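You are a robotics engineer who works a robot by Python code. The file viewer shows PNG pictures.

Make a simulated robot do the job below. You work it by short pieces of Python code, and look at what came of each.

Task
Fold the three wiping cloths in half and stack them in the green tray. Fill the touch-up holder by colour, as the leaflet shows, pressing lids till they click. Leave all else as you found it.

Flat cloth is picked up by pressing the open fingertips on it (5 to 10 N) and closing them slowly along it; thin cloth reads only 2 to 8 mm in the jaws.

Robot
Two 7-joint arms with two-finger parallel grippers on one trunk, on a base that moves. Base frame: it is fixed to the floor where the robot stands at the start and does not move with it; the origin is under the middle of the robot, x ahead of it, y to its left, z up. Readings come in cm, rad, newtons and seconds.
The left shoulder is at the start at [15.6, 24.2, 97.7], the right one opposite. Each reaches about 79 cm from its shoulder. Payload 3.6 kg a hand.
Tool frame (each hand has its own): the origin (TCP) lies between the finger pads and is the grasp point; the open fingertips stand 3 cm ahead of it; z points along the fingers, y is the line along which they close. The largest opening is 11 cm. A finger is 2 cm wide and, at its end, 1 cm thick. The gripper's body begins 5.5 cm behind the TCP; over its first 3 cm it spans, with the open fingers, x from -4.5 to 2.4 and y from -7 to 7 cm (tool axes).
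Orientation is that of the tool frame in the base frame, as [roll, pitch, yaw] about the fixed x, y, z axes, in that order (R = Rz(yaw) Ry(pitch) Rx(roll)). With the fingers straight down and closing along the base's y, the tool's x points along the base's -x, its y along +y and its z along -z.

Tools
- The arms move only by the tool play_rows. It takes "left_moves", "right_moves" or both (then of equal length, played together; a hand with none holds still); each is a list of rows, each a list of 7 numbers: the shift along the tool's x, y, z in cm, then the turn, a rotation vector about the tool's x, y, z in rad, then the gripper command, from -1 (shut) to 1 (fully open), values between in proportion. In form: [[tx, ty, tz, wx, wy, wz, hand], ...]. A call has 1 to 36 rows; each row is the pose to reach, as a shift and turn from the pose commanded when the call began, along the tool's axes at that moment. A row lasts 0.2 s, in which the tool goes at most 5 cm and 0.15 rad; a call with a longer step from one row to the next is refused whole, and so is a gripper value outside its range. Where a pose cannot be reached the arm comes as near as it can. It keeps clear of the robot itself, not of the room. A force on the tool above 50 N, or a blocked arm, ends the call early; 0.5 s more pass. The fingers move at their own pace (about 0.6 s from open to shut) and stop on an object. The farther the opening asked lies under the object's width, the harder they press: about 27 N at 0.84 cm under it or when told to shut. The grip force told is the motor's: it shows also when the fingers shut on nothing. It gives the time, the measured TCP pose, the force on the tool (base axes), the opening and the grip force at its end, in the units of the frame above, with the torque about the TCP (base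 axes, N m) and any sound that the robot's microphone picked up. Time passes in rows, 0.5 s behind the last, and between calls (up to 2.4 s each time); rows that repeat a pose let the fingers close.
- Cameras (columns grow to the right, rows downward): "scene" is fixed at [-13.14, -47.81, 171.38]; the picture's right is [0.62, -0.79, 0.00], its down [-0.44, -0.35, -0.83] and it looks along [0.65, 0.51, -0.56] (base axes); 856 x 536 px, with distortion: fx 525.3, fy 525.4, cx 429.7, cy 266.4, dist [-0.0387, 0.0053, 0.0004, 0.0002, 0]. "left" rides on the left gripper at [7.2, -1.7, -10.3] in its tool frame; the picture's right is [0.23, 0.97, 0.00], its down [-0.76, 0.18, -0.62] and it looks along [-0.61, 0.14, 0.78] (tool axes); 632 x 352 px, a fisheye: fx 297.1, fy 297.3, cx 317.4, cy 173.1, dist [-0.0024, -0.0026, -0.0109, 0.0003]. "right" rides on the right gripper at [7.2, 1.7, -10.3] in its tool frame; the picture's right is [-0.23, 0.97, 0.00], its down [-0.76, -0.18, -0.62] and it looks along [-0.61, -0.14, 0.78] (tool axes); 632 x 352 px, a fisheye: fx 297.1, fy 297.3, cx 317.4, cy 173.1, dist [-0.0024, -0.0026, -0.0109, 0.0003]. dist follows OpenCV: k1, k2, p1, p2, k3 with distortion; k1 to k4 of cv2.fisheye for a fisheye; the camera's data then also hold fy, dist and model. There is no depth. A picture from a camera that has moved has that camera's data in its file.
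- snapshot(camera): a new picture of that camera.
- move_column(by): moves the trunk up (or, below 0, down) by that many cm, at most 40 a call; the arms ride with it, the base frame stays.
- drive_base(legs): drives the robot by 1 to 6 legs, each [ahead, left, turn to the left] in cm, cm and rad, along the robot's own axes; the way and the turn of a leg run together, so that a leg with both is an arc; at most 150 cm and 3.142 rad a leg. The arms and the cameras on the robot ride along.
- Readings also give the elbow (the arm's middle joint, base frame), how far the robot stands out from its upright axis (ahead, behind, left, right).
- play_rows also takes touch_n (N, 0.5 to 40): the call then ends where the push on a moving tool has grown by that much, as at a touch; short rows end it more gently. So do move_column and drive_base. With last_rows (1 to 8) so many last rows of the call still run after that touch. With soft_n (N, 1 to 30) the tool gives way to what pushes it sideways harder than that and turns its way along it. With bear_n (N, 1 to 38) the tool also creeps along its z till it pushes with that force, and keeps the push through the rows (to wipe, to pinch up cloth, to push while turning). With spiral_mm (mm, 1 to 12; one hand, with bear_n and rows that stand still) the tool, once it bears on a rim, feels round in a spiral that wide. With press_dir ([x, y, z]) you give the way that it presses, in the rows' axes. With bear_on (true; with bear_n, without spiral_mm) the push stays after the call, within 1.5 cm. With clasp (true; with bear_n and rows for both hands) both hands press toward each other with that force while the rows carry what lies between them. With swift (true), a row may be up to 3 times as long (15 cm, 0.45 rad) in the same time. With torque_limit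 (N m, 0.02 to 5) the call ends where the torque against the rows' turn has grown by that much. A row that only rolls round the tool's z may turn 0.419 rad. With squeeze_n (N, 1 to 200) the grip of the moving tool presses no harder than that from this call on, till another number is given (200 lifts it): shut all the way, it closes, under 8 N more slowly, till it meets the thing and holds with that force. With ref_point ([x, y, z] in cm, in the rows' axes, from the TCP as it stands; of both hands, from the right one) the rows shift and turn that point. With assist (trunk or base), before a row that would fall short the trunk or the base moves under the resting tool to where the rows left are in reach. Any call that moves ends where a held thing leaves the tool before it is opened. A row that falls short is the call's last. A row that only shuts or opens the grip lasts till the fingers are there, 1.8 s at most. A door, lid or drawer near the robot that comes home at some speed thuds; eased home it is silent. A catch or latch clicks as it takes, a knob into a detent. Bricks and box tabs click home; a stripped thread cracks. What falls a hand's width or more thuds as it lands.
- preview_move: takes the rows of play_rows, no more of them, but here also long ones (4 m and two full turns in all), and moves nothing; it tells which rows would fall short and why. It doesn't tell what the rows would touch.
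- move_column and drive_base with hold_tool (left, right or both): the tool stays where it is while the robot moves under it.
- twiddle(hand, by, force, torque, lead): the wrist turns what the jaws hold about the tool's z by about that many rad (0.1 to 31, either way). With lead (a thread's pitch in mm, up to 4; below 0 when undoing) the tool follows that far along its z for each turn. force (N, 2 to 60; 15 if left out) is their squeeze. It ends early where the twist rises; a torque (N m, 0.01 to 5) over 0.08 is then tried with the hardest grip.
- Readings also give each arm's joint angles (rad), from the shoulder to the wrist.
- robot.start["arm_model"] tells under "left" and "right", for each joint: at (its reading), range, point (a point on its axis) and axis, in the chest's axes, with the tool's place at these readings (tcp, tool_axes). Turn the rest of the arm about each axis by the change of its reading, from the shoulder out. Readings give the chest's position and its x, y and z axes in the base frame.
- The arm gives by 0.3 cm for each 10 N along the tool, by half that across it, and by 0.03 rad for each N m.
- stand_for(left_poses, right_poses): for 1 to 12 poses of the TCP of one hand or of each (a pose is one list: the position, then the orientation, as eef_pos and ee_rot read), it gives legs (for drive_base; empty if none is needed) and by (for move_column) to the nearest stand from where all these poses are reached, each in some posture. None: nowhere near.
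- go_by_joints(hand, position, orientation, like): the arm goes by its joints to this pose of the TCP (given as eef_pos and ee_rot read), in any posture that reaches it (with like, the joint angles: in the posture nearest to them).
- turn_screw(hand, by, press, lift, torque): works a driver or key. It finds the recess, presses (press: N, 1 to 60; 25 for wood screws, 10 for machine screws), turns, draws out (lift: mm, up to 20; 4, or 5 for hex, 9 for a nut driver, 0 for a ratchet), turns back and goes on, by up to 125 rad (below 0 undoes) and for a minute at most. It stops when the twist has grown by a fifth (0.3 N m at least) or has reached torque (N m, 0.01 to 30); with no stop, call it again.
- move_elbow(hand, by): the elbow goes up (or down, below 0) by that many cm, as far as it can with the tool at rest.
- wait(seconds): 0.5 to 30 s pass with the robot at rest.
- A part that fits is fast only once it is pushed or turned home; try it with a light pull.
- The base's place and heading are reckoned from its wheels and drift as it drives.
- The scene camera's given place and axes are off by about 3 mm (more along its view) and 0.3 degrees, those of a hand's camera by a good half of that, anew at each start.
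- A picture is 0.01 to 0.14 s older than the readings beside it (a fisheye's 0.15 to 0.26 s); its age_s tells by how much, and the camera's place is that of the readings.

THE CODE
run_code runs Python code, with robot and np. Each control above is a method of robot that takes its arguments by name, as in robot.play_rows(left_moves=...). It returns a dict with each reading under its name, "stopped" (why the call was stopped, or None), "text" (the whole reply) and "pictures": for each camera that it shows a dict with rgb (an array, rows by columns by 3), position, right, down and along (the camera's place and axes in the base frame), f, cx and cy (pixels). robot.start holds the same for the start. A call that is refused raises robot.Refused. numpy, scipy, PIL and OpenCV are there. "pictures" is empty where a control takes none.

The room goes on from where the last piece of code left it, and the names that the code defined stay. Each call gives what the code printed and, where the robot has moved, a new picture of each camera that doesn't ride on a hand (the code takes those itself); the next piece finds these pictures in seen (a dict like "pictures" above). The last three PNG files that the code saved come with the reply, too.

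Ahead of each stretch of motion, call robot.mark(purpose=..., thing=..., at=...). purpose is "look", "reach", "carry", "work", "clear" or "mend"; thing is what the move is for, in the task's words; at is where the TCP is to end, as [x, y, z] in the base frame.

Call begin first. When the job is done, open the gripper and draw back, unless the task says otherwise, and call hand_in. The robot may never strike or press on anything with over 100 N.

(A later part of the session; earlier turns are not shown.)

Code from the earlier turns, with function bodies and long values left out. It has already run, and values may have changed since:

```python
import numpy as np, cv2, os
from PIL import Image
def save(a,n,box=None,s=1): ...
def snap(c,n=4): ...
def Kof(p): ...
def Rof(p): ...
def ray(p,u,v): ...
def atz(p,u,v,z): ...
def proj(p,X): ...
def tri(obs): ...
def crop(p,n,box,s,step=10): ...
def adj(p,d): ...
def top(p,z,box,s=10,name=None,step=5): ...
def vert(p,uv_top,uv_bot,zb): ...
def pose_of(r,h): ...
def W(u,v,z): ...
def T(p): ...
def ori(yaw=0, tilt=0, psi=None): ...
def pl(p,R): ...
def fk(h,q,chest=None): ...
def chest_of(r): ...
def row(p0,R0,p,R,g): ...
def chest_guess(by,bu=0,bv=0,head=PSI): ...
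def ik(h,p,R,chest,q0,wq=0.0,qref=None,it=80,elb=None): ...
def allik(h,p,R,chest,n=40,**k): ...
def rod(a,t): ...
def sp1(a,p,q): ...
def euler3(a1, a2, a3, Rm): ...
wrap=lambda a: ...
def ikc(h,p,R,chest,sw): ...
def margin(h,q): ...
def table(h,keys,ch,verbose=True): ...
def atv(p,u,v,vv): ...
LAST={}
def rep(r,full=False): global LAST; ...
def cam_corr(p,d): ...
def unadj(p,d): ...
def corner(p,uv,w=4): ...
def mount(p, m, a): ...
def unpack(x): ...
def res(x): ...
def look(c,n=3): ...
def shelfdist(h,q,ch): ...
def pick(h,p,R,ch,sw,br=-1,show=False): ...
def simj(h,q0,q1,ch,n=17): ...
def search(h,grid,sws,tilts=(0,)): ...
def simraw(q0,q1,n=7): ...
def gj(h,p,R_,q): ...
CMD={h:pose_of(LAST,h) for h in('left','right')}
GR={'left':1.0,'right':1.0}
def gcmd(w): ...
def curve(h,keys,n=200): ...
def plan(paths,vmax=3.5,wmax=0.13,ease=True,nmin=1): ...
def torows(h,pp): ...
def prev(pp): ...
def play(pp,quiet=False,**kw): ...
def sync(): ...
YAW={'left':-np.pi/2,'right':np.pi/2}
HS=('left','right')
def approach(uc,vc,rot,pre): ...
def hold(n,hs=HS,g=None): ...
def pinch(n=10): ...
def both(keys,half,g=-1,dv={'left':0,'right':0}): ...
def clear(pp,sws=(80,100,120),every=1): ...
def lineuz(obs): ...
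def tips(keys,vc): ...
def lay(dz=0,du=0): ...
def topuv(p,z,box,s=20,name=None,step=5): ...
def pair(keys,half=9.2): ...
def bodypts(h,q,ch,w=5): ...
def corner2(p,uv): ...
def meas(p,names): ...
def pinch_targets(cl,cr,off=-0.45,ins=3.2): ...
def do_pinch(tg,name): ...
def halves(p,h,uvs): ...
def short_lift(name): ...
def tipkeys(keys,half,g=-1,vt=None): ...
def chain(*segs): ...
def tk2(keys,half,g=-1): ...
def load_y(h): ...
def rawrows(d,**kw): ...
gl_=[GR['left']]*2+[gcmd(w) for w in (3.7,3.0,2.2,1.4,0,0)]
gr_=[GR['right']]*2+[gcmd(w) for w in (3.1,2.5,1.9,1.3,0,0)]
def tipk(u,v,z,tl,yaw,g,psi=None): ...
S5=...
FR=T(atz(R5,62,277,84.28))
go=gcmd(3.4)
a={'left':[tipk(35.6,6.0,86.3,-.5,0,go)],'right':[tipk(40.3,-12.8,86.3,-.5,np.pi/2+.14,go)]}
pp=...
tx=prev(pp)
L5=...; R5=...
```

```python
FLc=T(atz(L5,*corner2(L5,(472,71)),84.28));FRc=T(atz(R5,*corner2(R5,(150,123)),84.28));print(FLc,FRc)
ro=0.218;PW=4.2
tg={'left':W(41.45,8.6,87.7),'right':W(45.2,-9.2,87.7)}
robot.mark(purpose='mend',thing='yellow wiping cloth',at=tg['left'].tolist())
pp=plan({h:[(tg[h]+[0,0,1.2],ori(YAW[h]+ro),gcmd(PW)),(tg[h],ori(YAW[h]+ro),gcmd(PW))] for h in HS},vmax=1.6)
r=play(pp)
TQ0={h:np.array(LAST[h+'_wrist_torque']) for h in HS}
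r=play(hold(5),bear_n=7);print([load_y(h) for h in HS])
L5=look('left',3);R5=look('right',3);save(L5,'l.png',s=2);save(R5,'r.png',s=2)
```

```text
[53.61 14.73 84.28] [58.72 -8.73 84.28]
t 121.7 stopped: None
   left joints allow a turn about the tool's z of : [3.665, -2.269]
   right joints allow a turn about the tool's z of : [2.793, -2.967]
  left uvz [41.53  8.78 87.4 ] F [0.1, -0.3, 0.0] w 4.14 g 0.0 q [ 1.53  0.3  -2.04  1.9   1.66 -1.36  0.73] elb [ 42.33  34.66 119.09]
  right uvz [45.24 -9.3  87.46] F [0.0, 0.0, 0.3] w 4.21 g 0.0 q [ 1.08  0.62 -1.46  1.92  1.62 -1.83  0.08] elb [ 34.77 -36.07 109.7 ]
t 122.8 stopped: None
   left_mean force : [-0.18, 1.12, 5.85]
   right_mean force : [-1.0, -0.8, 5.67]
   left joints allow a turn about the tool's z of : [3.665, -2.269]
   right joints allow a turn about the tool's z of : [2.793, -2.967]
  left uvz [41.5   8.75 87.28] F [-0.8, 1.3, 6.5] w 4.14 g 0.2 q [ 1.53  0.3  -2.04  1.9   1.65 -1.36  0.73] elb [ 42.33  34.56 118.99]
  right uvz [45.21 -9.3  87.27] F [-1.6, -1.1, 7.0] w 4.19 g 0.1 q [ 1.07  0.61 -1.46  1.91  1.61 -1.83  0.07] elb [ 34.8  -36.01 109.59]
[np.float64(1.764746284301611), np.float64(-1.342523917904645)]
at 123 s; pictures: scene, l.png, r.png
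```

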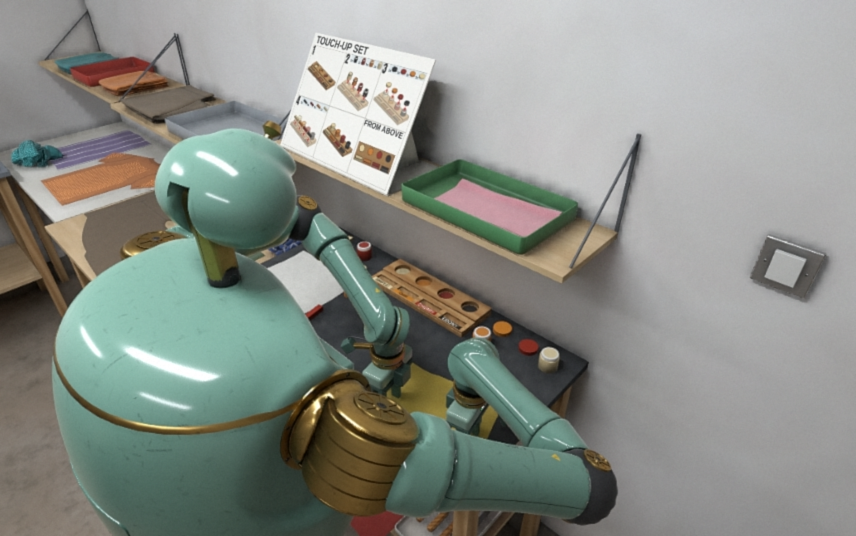

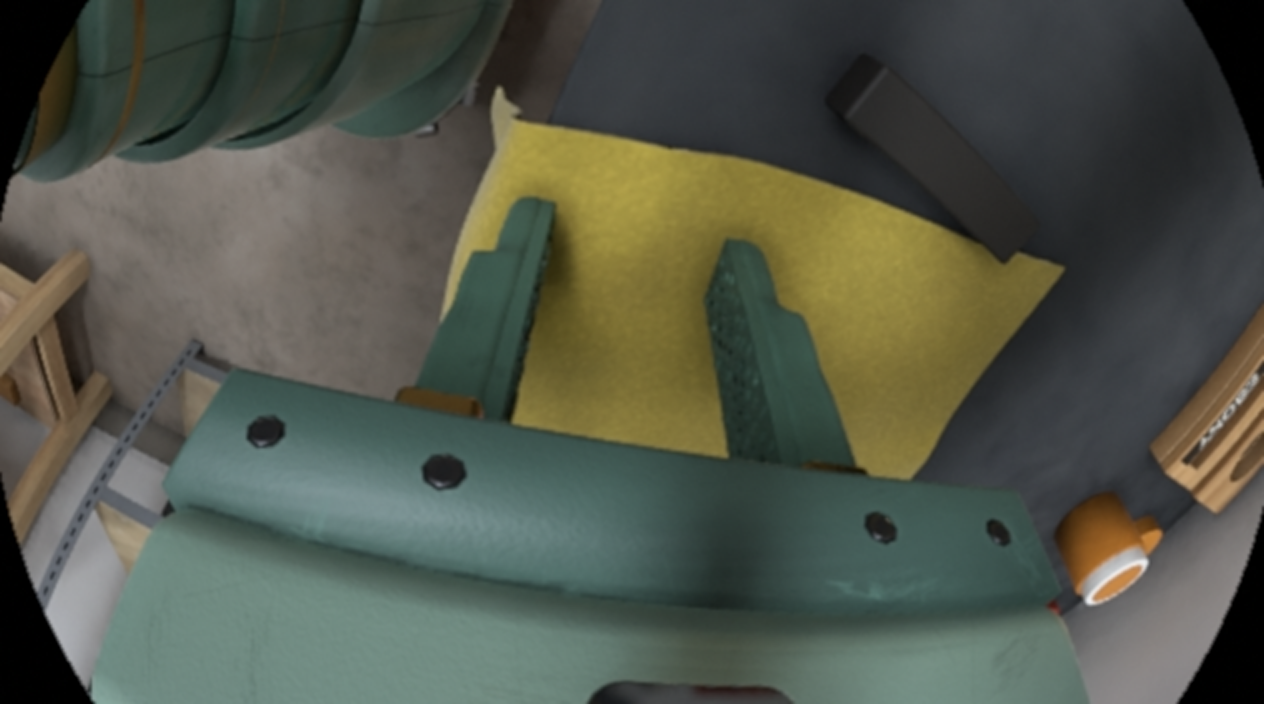

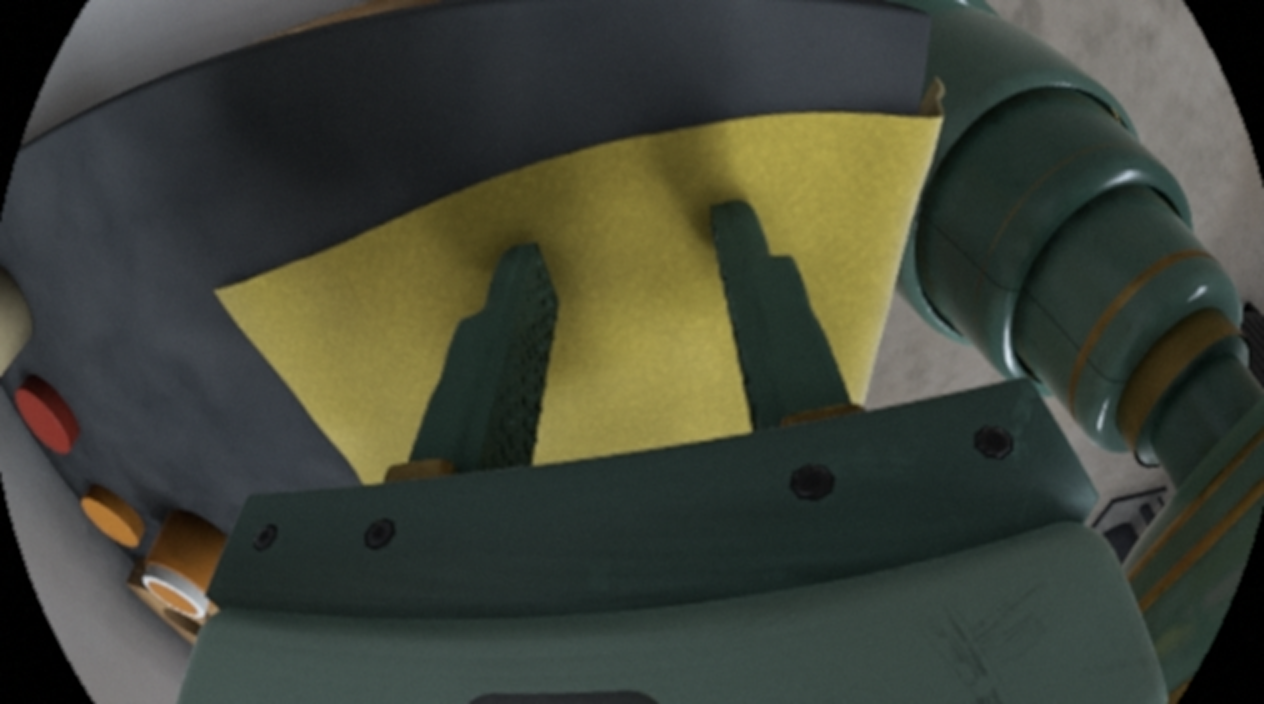

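```python
def far_len(p,h,uv):
    X=atz(p,*corner2(p,uv),84.28);t,R_=pose_of(LAST,h);d=R_.inv().apply(X-t);print(h,'corner in tool',d.round(2));return d
far_len(L5,'left',(532,134));far_len(R5,'right',(107,146))
gs=[GR['left']]*2+[gcmd(w) for w in (3.6,3.0,2.4,1.8,1.25,0,0)]
r=rawrows({'left':[[0,0,0,-.006,0,0,g] for g in gs],'right':[[0,0,0,.005,0,0,g] for g in gs]},bear_n=7)
L9=look('left',3);R9=look('right',3);save(L9,'l.png',s=2);save(R9,'r.png',s=2)
```

```text
left corner in tool [ 3.14 13.04  2.98]
right corner in tool [  2.28 -13.38   2.97]
t 130.6 stopped: None
   left_mean force : [-1.78, 0.03, 6.97]
   right_mean force : [0.7, -0.45, 6.93]
   left joints allow a turn about the tool's z of : [3.665, -2.269]
   right joints allow a turn about the tool's z of : [2.793, -2.967]
  left uvz [41.37  8.7  87.29] F [-1.5, -0.4, 6.2] w 0.22 g 27.2 q [ 1.53  0.3  -2.04  1.91  1.64 -1.36  0.75] elb [ 42.33  34.56 118.99]
  right uvz [45.23 -9.28 87.27] F [0.8, 0.4, 7.8] w 0.46 g 3.8 q [ 1.07  0.62 -1.46  1.92  1.6  -1.82  0.07] elb [ 34.73 -36.09 109.62]
at 131 s; pictures: scene, l.png, r.png
```

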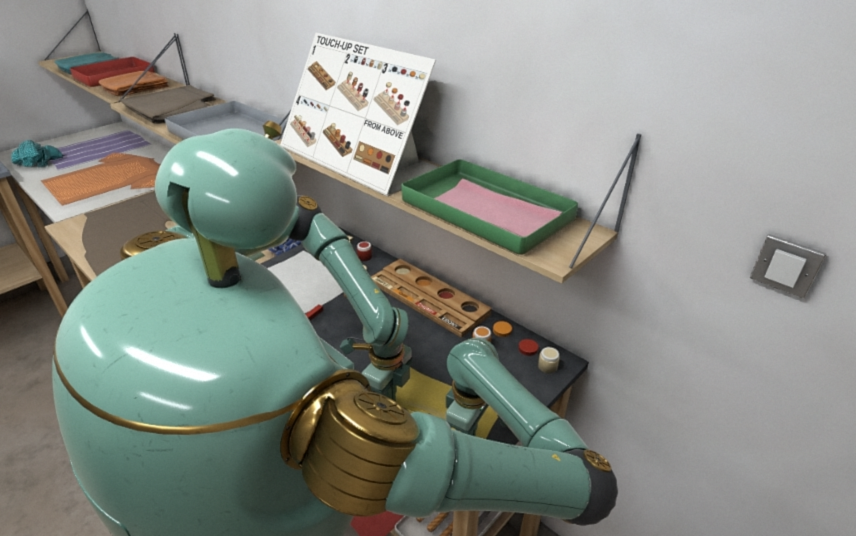

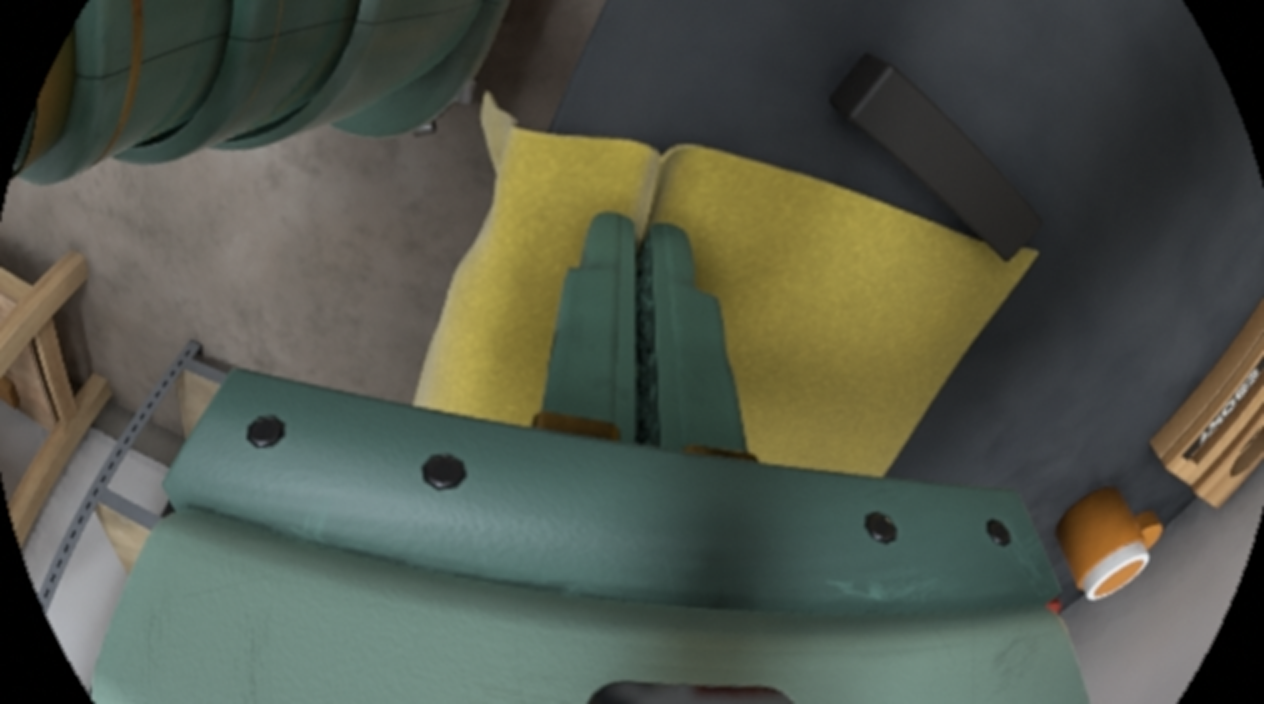

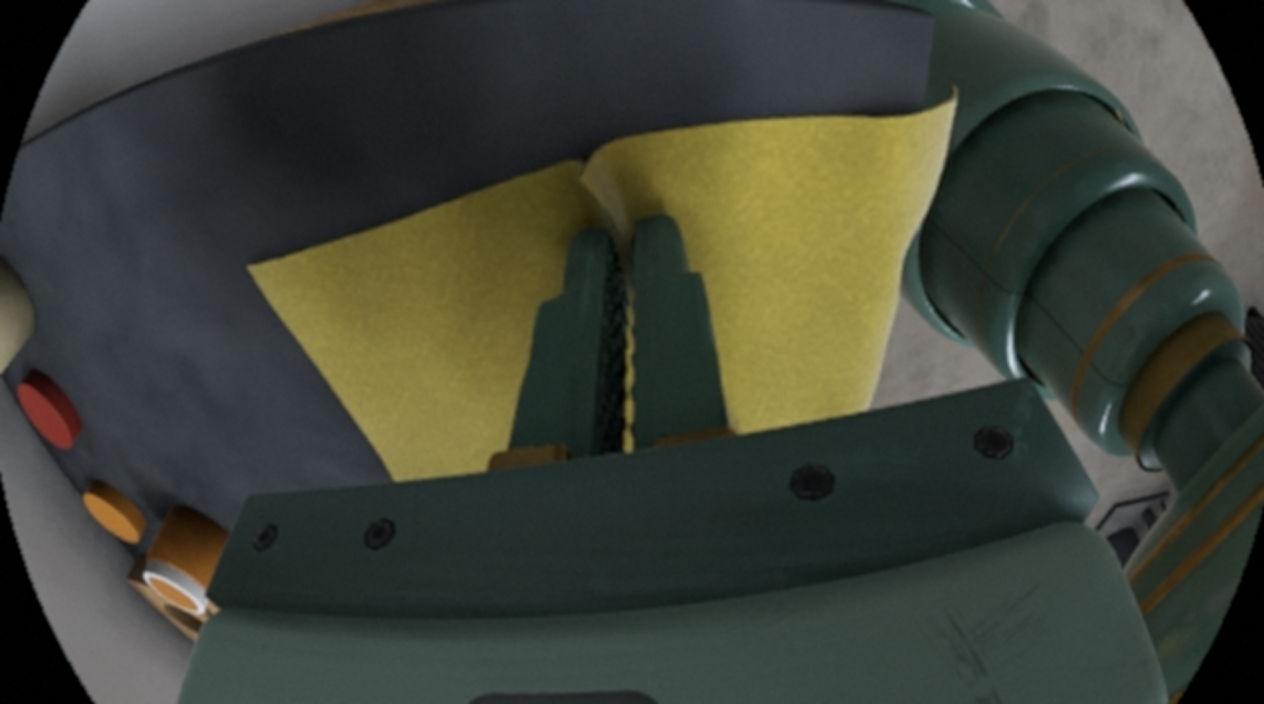

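```python
far_len(L9,'left',(519,126));far_len(R9,'right',(123,133))
ok=short_lift('yellow wiping cloth');print(ok)
sync()
HF=np.linalg.norm((CMD['left'][0]-CMD['right'][0])[:2])/2-0.03;mid=T((CMD['left'][0]+CMD['right'][0])/2);print(HF,mid)
if ok:
    pp=plan(pair([(44.2,-.2,96,.05,ro*.9,-1),(47,1,103,.35,ro*.4,-1),(49.5,3,108,.62,0,-1)],HF),vmax=2.6,wmax=.1)
    tx=prev(pp);print(len(pp['left']),tx)
    if tx.startswith('every'):
        robot.mark(purpose='carry',thing='yellow wiping cloth',at=W(73,17,124).tolist())
        r=play(pp)
L5=look('left',1);R5=look('right',1);save(L5,'l.png',s=2);save(R5,'r.png',s=2)
```

```text
left corner in tool [ 3.26 11.71  3.08]
right corner in tool [  2.61 -11.6    3.08]
t 132.1 stopped: None
   left joints allow a turn about the tool's z of : [3.84, -2.269]
   right joints allow a turn about the tool's z of : [2.793, -3.142]
  left uvz [41.47  8.73 90.01] F [0.2, -0.1, 0.1] w 0.22 g 26.6 q [ 1.6   0.31 -2.02  1.96  1.7  -1.39  0.77] elb [ 42.5   34.87 120.99]
  right uvz [45.2 -9.3 90. ] F [-0.1, 0.1, 0.0] w 0.22 g 26.7 q [ 1.14  0.63 -1.46  1.97  1.69 -1.87  0.12] elb [ 35.44 -36.52 111.21]
True
9.176804548810624 [43.34 -0.29 90.  ]
10 every row is in reach
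t 134.9 stopped: None
   left joints allow a turn about the tool's z of : [3.84, -2.094]
   right joints allow a turn about the tool's z of : [2.094, -3.84]
  left uvz [ 49.56  12.23 107.97] F [0.0, 0.0, -0.4] w 0.22 g 27.1 q [ 2.03  0.46 -1.96  2.27  1.54 -1.62  0.83] elb [ 39.88  39.37 133.6 ]
  right uvz [ 49.54  -6.13 107.98] F [-0.3, -2.5, 0.8] w 0.22 g 26.8 q [ 1.54  0.57 -1.48  2.3   1.63 -2.15  0.81] elb [ 39.84 -34.84 121.08]
at 136 s; pictures: scene, l.png, r.png
```

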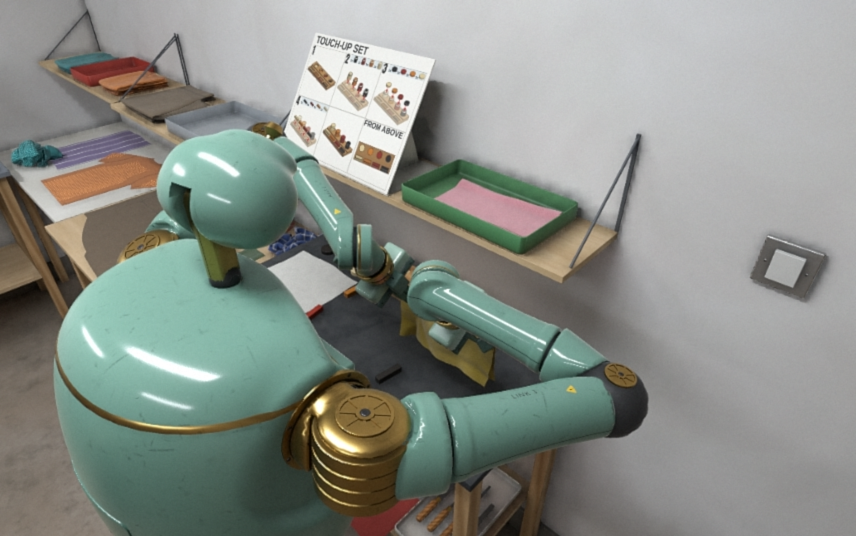

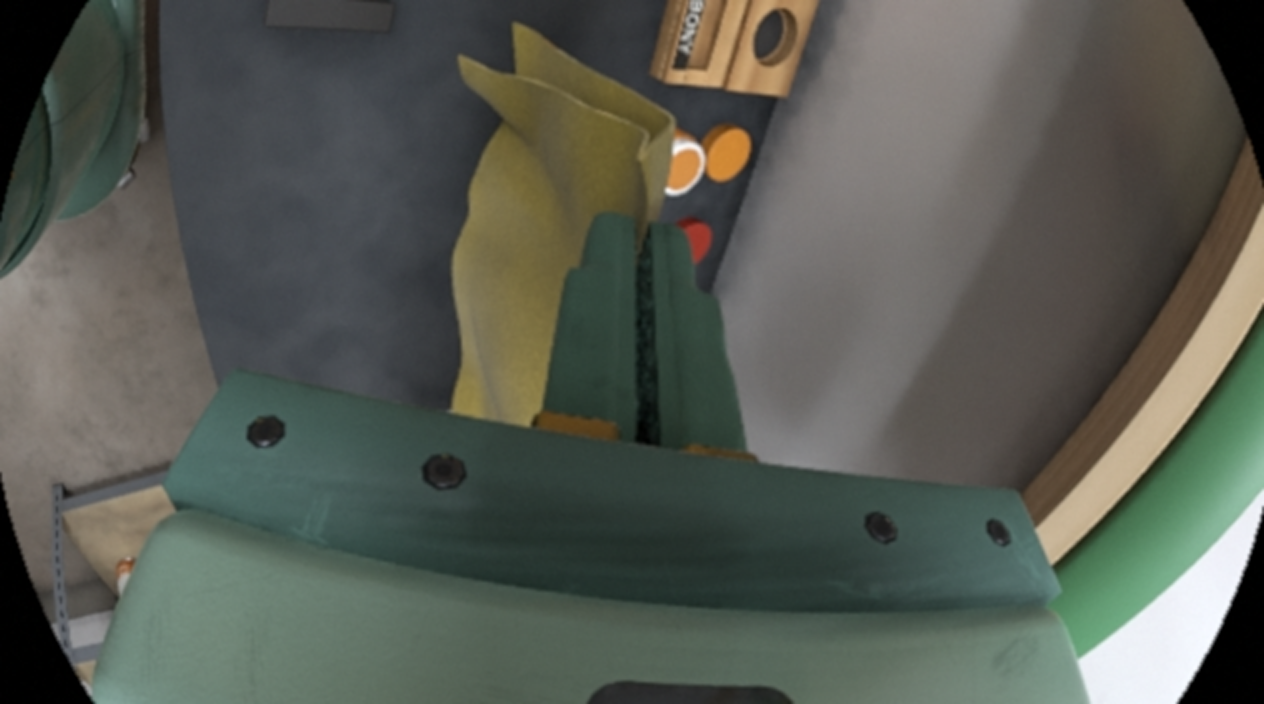

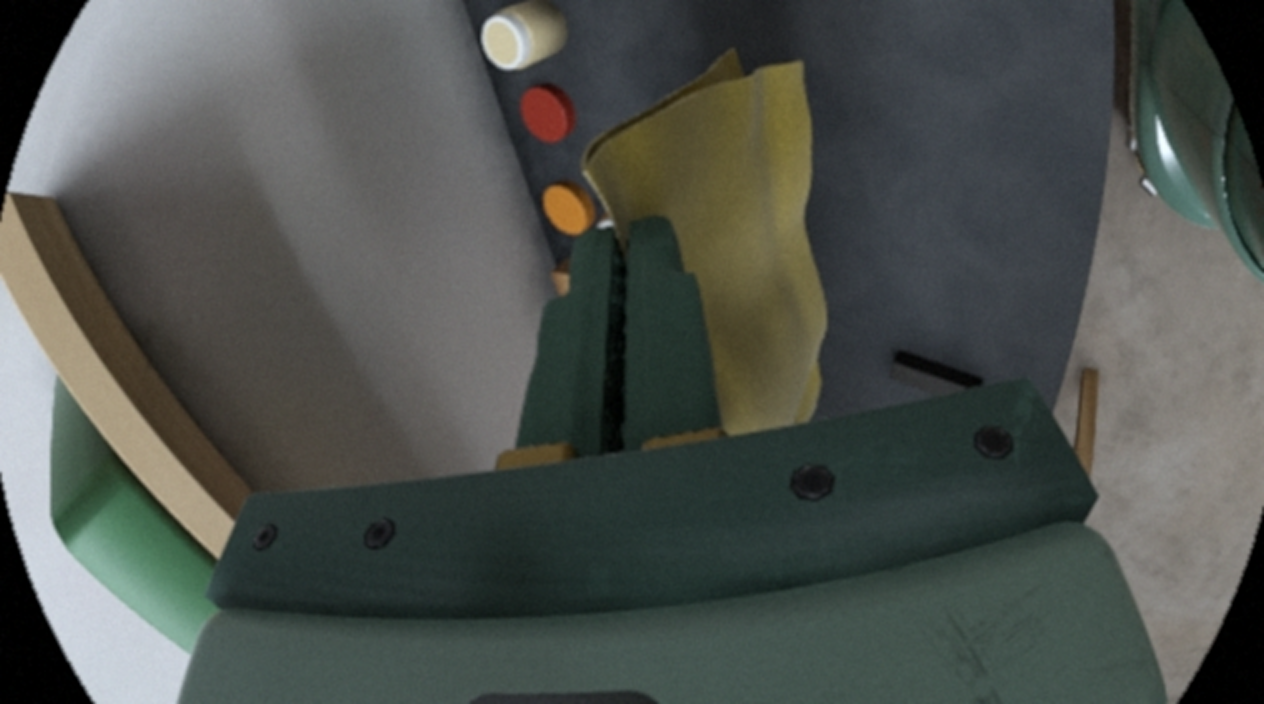

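```python
S5=look('scene',5);L5=look('left',2);R5=look('right',2)
crop(S5,'s.png',(380,270,520,400),8,10);crop(L5,'l.png',(200,0,360,140),6,10);crop(R5,'r.png',(270,0,430,140),6,10)
```

```text
at 136 s; pictures: s.png, l.png, r.png
```

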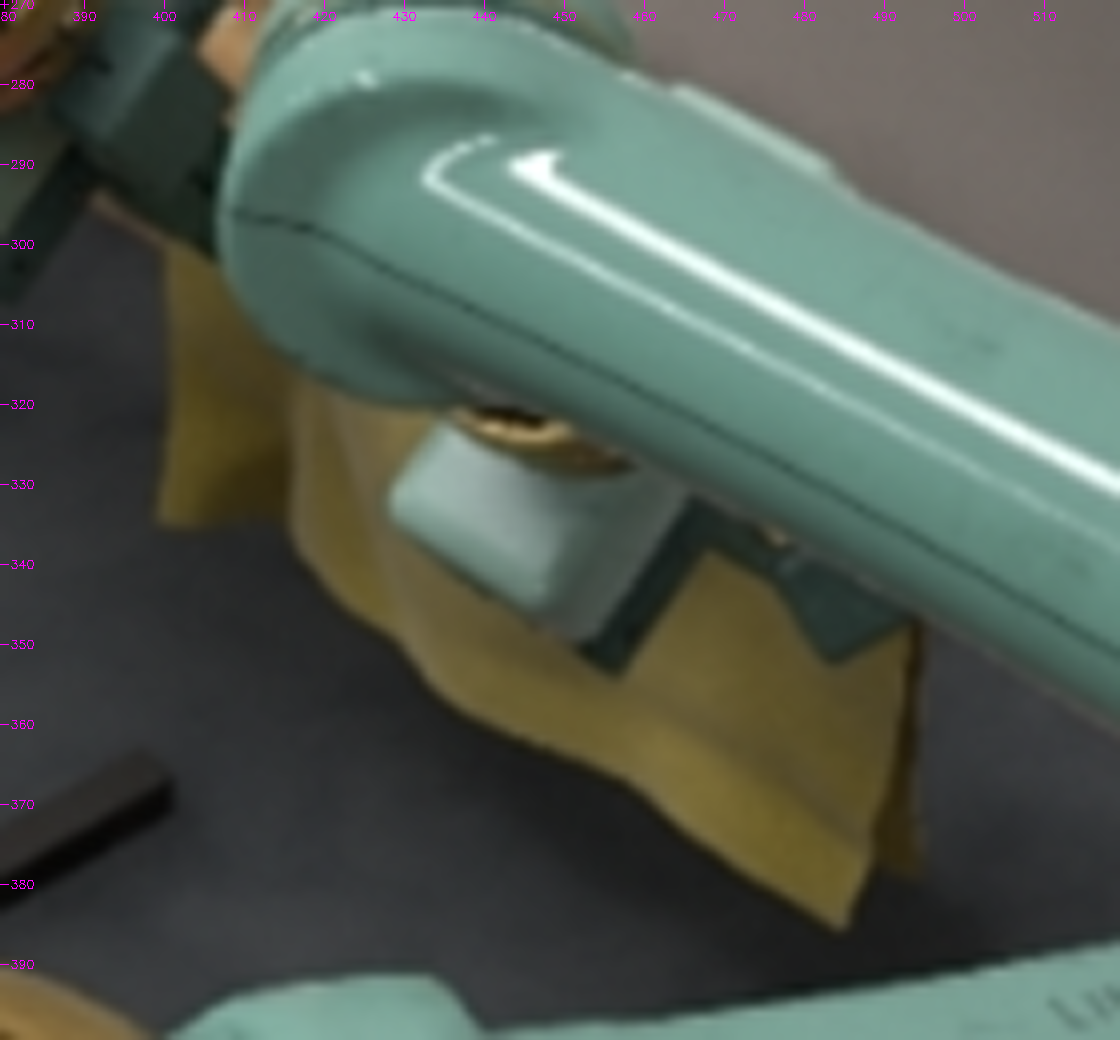

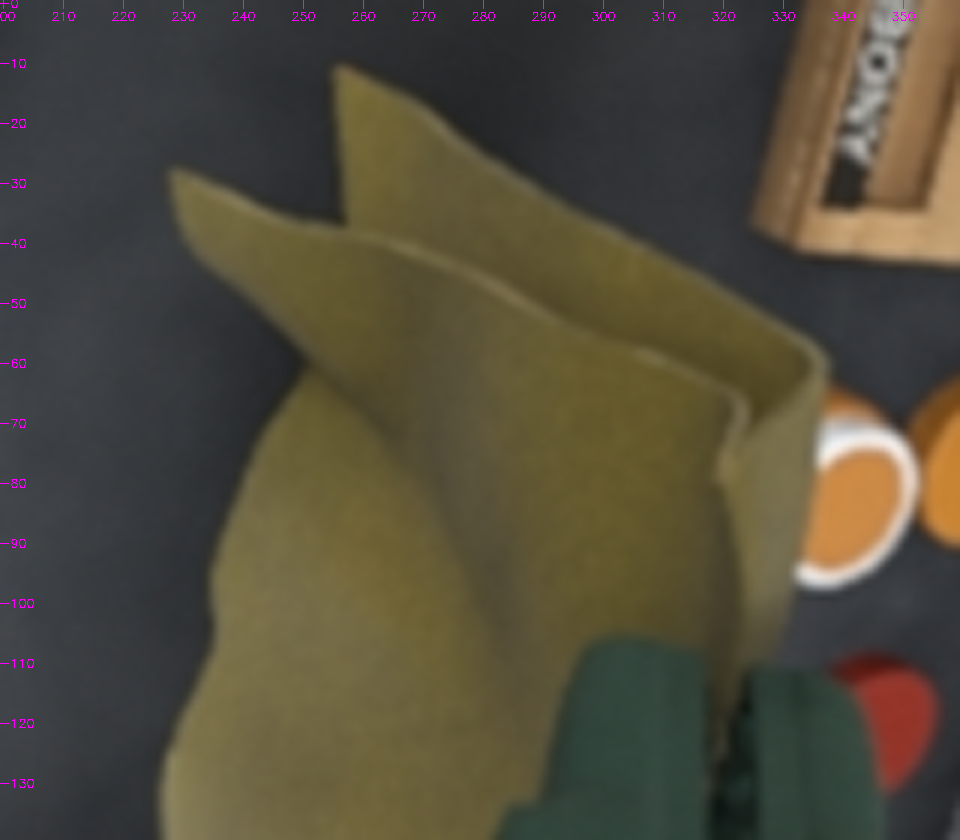

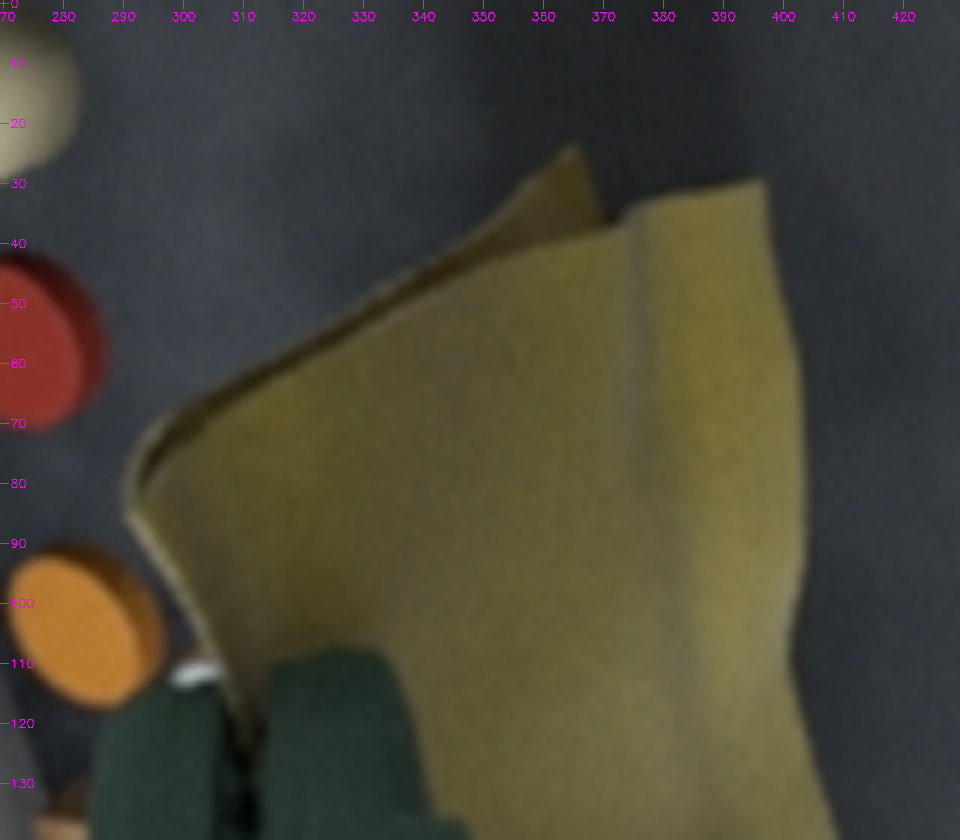

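```python
for n,o in [('near L',[(S5,399,335),(L5,228,27.5)]),('near R',[(S5,485.2,386),(R5,397,29.5)]),('far R',[(S5,495,379.5),(R5,365.5,23.5)])]:
    X,e=tri(o);print(n,T(X),e)
for z in (94,95,96): print('far L',T(atz(L5,255.5,10,z)))
for h in HS: p,R_=pose_of(LAST,h);print(T(p+R_.apply([0,0,3])))
```

```text
near L [50.38 14.38 94.18] [array([ 0.1, -0.1]), array([-0.3, -0.1])]
near R [51.43 -8.25 94.01] [array([-1.2, -0. ]), array([-2.2, -2.3])]
far R [54.06 -8.74 94.09] [array([-0.9,  0.2]), array([-1.9, -1.1])]
far L [52.52 15.78 94.  ]
far L [52.04 15.96 95.  ]
far L [51.56 16.14 96.  ]
[ 51.29  12.22 105.52]
[ 51.28  -6.15 105.54]
at 136 s; pictures: none, as the robot has not moved
```

```python
VT=7.6
pp=chain((tk2([(53,5.5,114,.85),(54,7.2,125,.98),(56.5,VT,132,1.0),(61,VT,133.6,.98),(66,VT,132.8,.9),(69,VT,131.4,.82),(71.4,VT,128.8,.75)],HF),dict(vmax=2.6,wmax=.1),0),
         (tk2([(73.3,VT,125.6,.7),(74.3,VT,123.3,.68),(74.9,VT,122,.68)],HF),dict(vmax=1.2,wmax=.06,ease=False),0))
tx=prev(pp);print(len(pp['left']),tx);clear(pp,every=2)
if tx.startswith('every'):
    robot.mark(purpose='carry',thing='yellow wiping cloth',at=pp['left'][-1][0].tolist())
    r=play(pp)
    L6=look('left',3);R6=look('right',3);S6=look('scene');save(L6,'l.png',s=2);save(R6,'r.png',s=2);crop(S6,'s.png',(350,60,650,290),4,20)
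```

```text
26 every row is in reach
left [8.4, 6.1, 4.8, 4.7, 7.2, 7.9, 7.4, 6.8, 5.3, 2.9, 1.1, 0.0, 0.0]
right [8.4, 6.1, 4.8, 4.7, 7.2, 7.9, 7.4, 6.8, 5.3, 2.9, 1.1, 0.0, 0.0]
t 141.7 stopped: None
   left joints allow a turn about the tool's z of : [2.793, -3.316]
   right joints allow a turn about the tool's z of : [3.142, -2.793]
  left uvz [ 73.08  16.84 124.23] F [0.3, 0.0, -0.1] w 0.21 g 27.0 q [ 2.02  0.38 -1.67  1.24  1.78 -1.51 -0.21] elb [ 40.62  36.82 134.31]
  right uvz [ 72.97  -1.57 124.31] F [-0.5, -2.5, 1.3] w 0.22 g 27.3 q [ 1.71  0.11 -1.08  1.1   1.45 -1.93 -0.12] elb [ 43.43 -21.18 126.9 ]
at 142 s; pictures: scene, l.png, r.png, s.png
```

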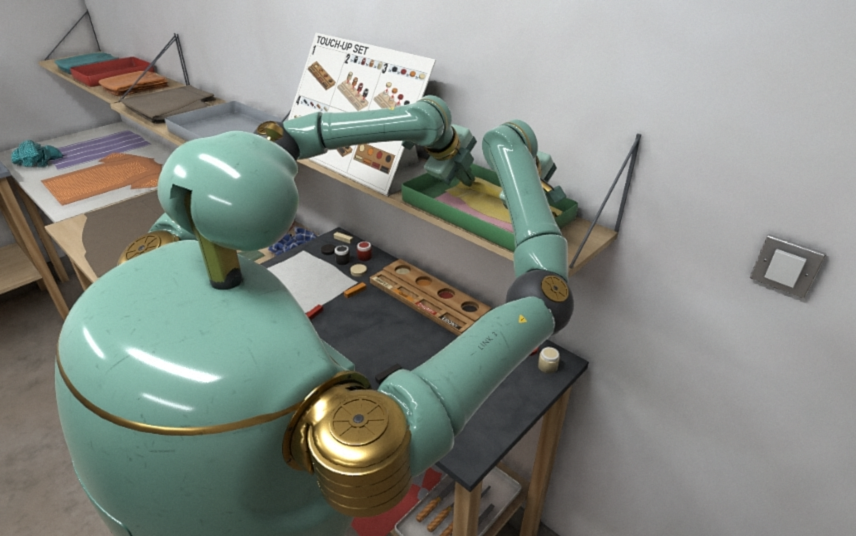

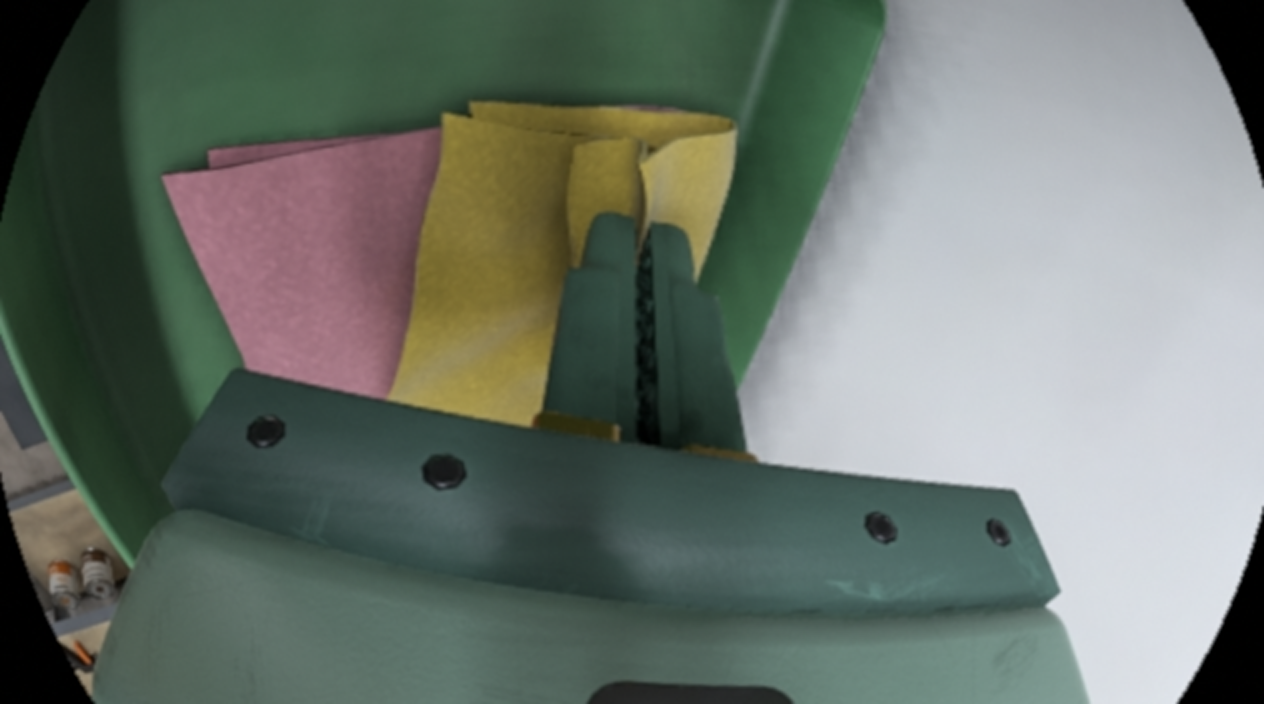

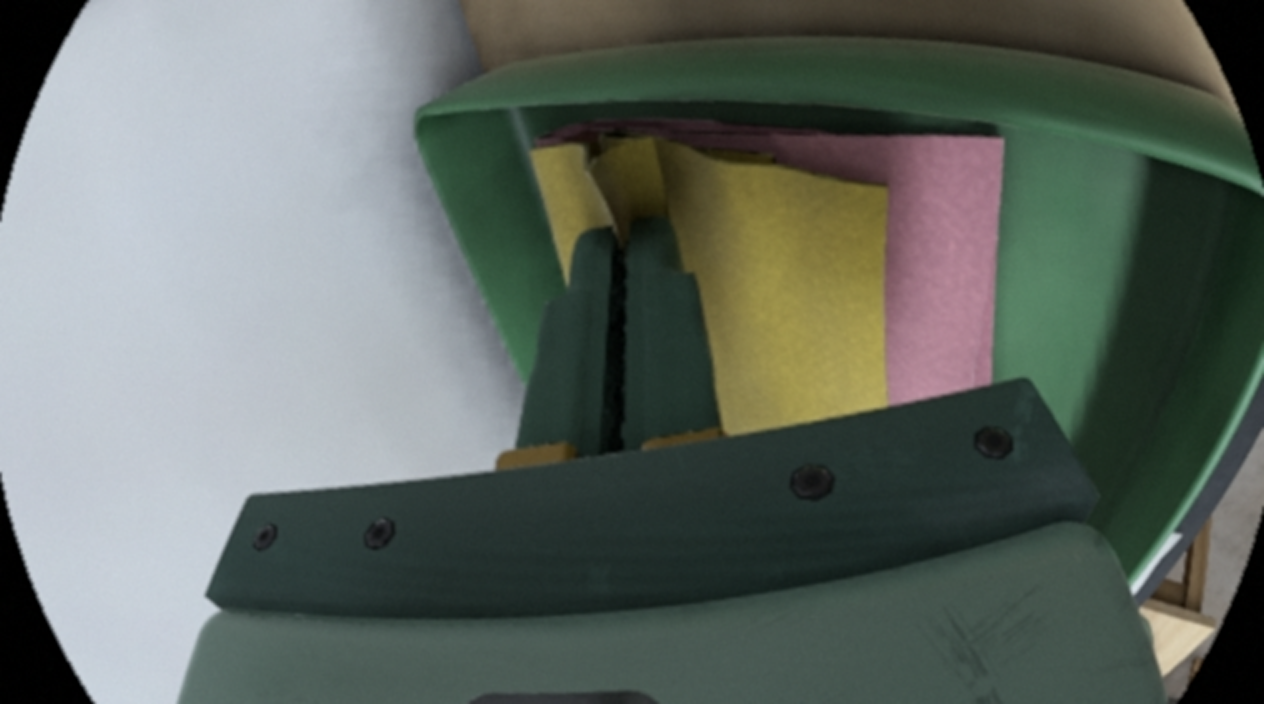

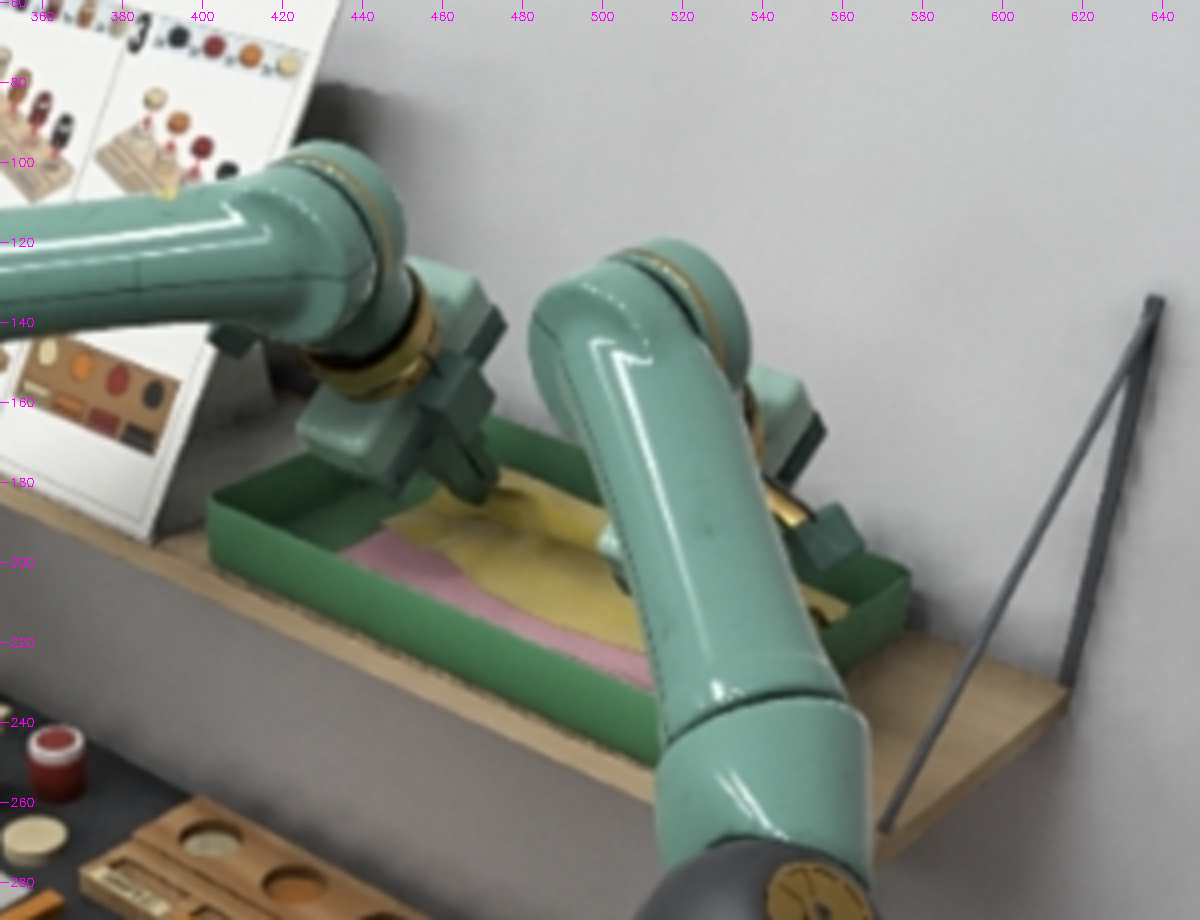

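```python
VT=7.7
ppa=chain((tk2([(74.3,VT,128,.85),(75,VT,133.4,1.05),(78.4,VT,132.4,1.1)],HF),dict(vmax=1.8,wmax=.08),1))
keep=dict(CMD)
for h in HS: CMD[h]=ppa[h][-1][:2]
ppb=plan(tk2([(76.3,VT,130.7,1.05),(73.5,VT,128.7,.95),(70.1,VT,125.5,.8),(67.9,VT,123,.68),(66.8,VT,121.7,.64)],HF),vmax=1.2,wmax=.06)
CMD.update(keep)
tx=prev({h:ppa[h]+ppb[h] for h in HS});print(len(ppa['left']),len(ppb['left']),tx)
if tx.startswith('every'):
    robot.mark(purpose='mend',thing='yellow wiping cloth',at=ppb['left'][-1][0].tolist())
    r=play(ppa)
    L6=look('left',1);R6=look('right',1);save(L6,'l.png',s=2);save(R6,'r.png',s=2)
```

```text
11 14 every row is in reach
t 144.4 stopped: None
   left joints allow a turn about the tool's z of : [2.793, -3.142]
   right joints allow a turn about the tool's z of : [3.84, -2.967]
  left uvz [ 75.92  17.02 133.61] F [0.4, -0.2, 0.1] w 0.22 g 26.7 q [ 2.08  0.41 -1.64  1.3   1.37 -1.3  -0.15] elb [ 39.63  37.75 136.09]
  right uvz [ 75.76  -1.42 133.71] F [-0.5, -4.4, 1.3] w 0.22 g 27.2 q [ 1.78  0.13 -1.11  1.16  1.08 -1.65 -0.18] elb [ 43.07 -21.79 129.31]
at 145 s; pictures: scene, l.png, r.png
```

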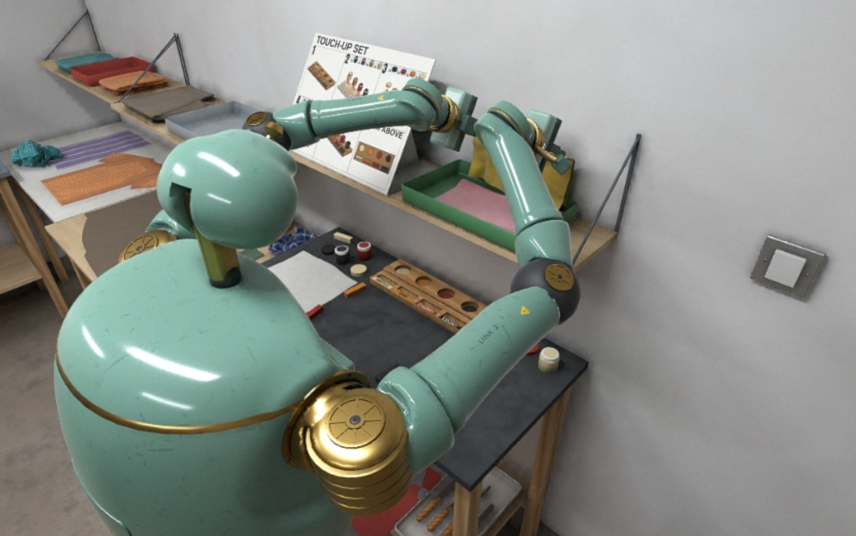

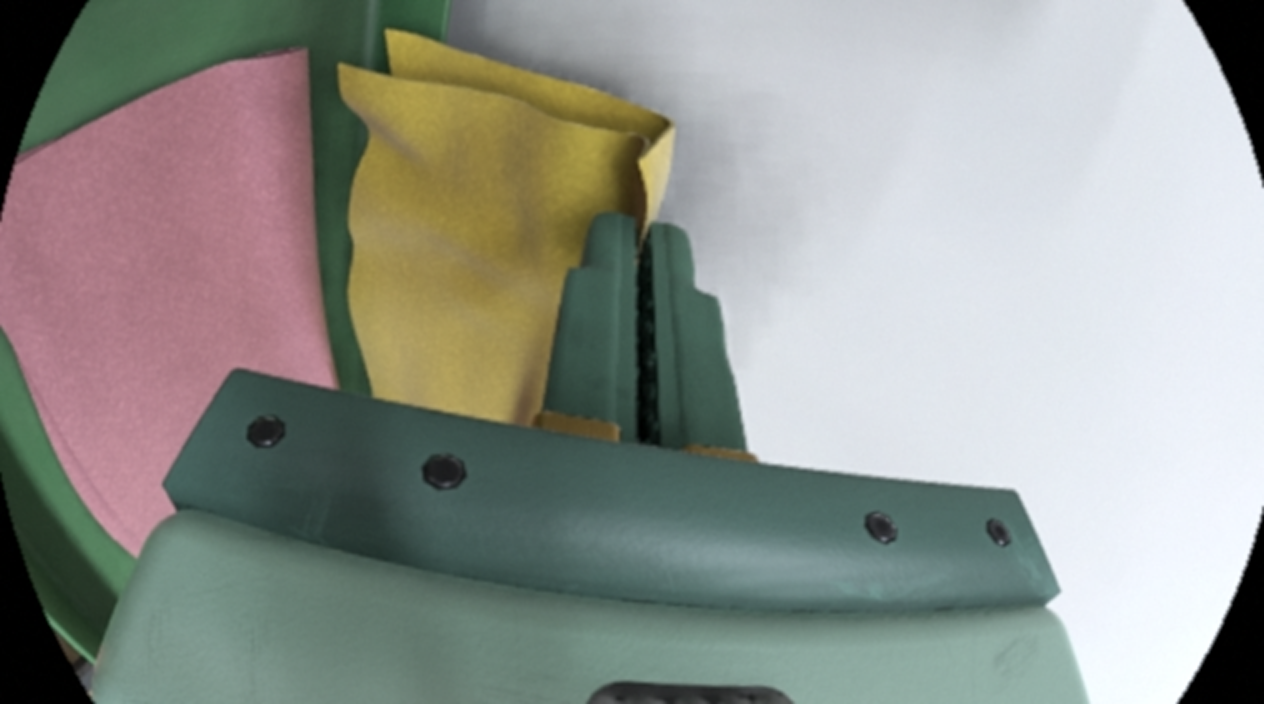

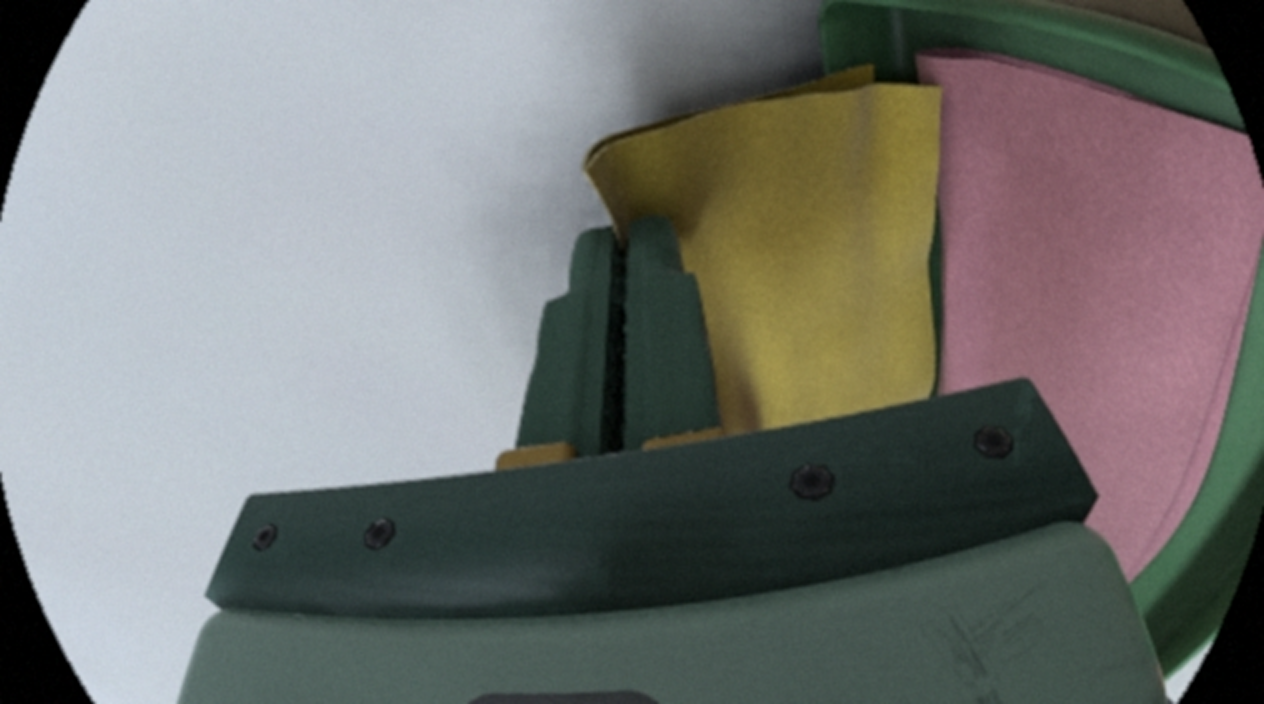

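```python
r=play(ppb)
L6=look('left',3);R6=look('right',3);S6=look('scene');save(L6,'l.png',s=2);save(R6,'r.png',s=2);crop(S6,'s.png',(350,60,650,290),4,20)
```

```text
t 149.4 stopped: None
   left joints allow a turn about the tool's z of : [3.142, -3.316]
   right joints allow a turn about the tool's z of : [2.793, -3.316]
  left uvz [ 65.16  16.98 123.97] F [0.5, 0.0, -0.1] w 0.21 g 26.4 q [ 2.12  0.53 -1.72  1.62  1.87 -1.59  0.03] elb [ 37.93  41.08 136.5 ]
  right uvz [ 65.    -1.47 124.06] F [-0.2, -2.6, 1.1] w 0.22 g 26.5 q [ 1.7   0.24 -1.12  1.5   1.73 -2.21  0.27] elb [ 43.06 -25.08 126.59]
at 149 s; pictures: scene, l.png, r.png, s.png
```

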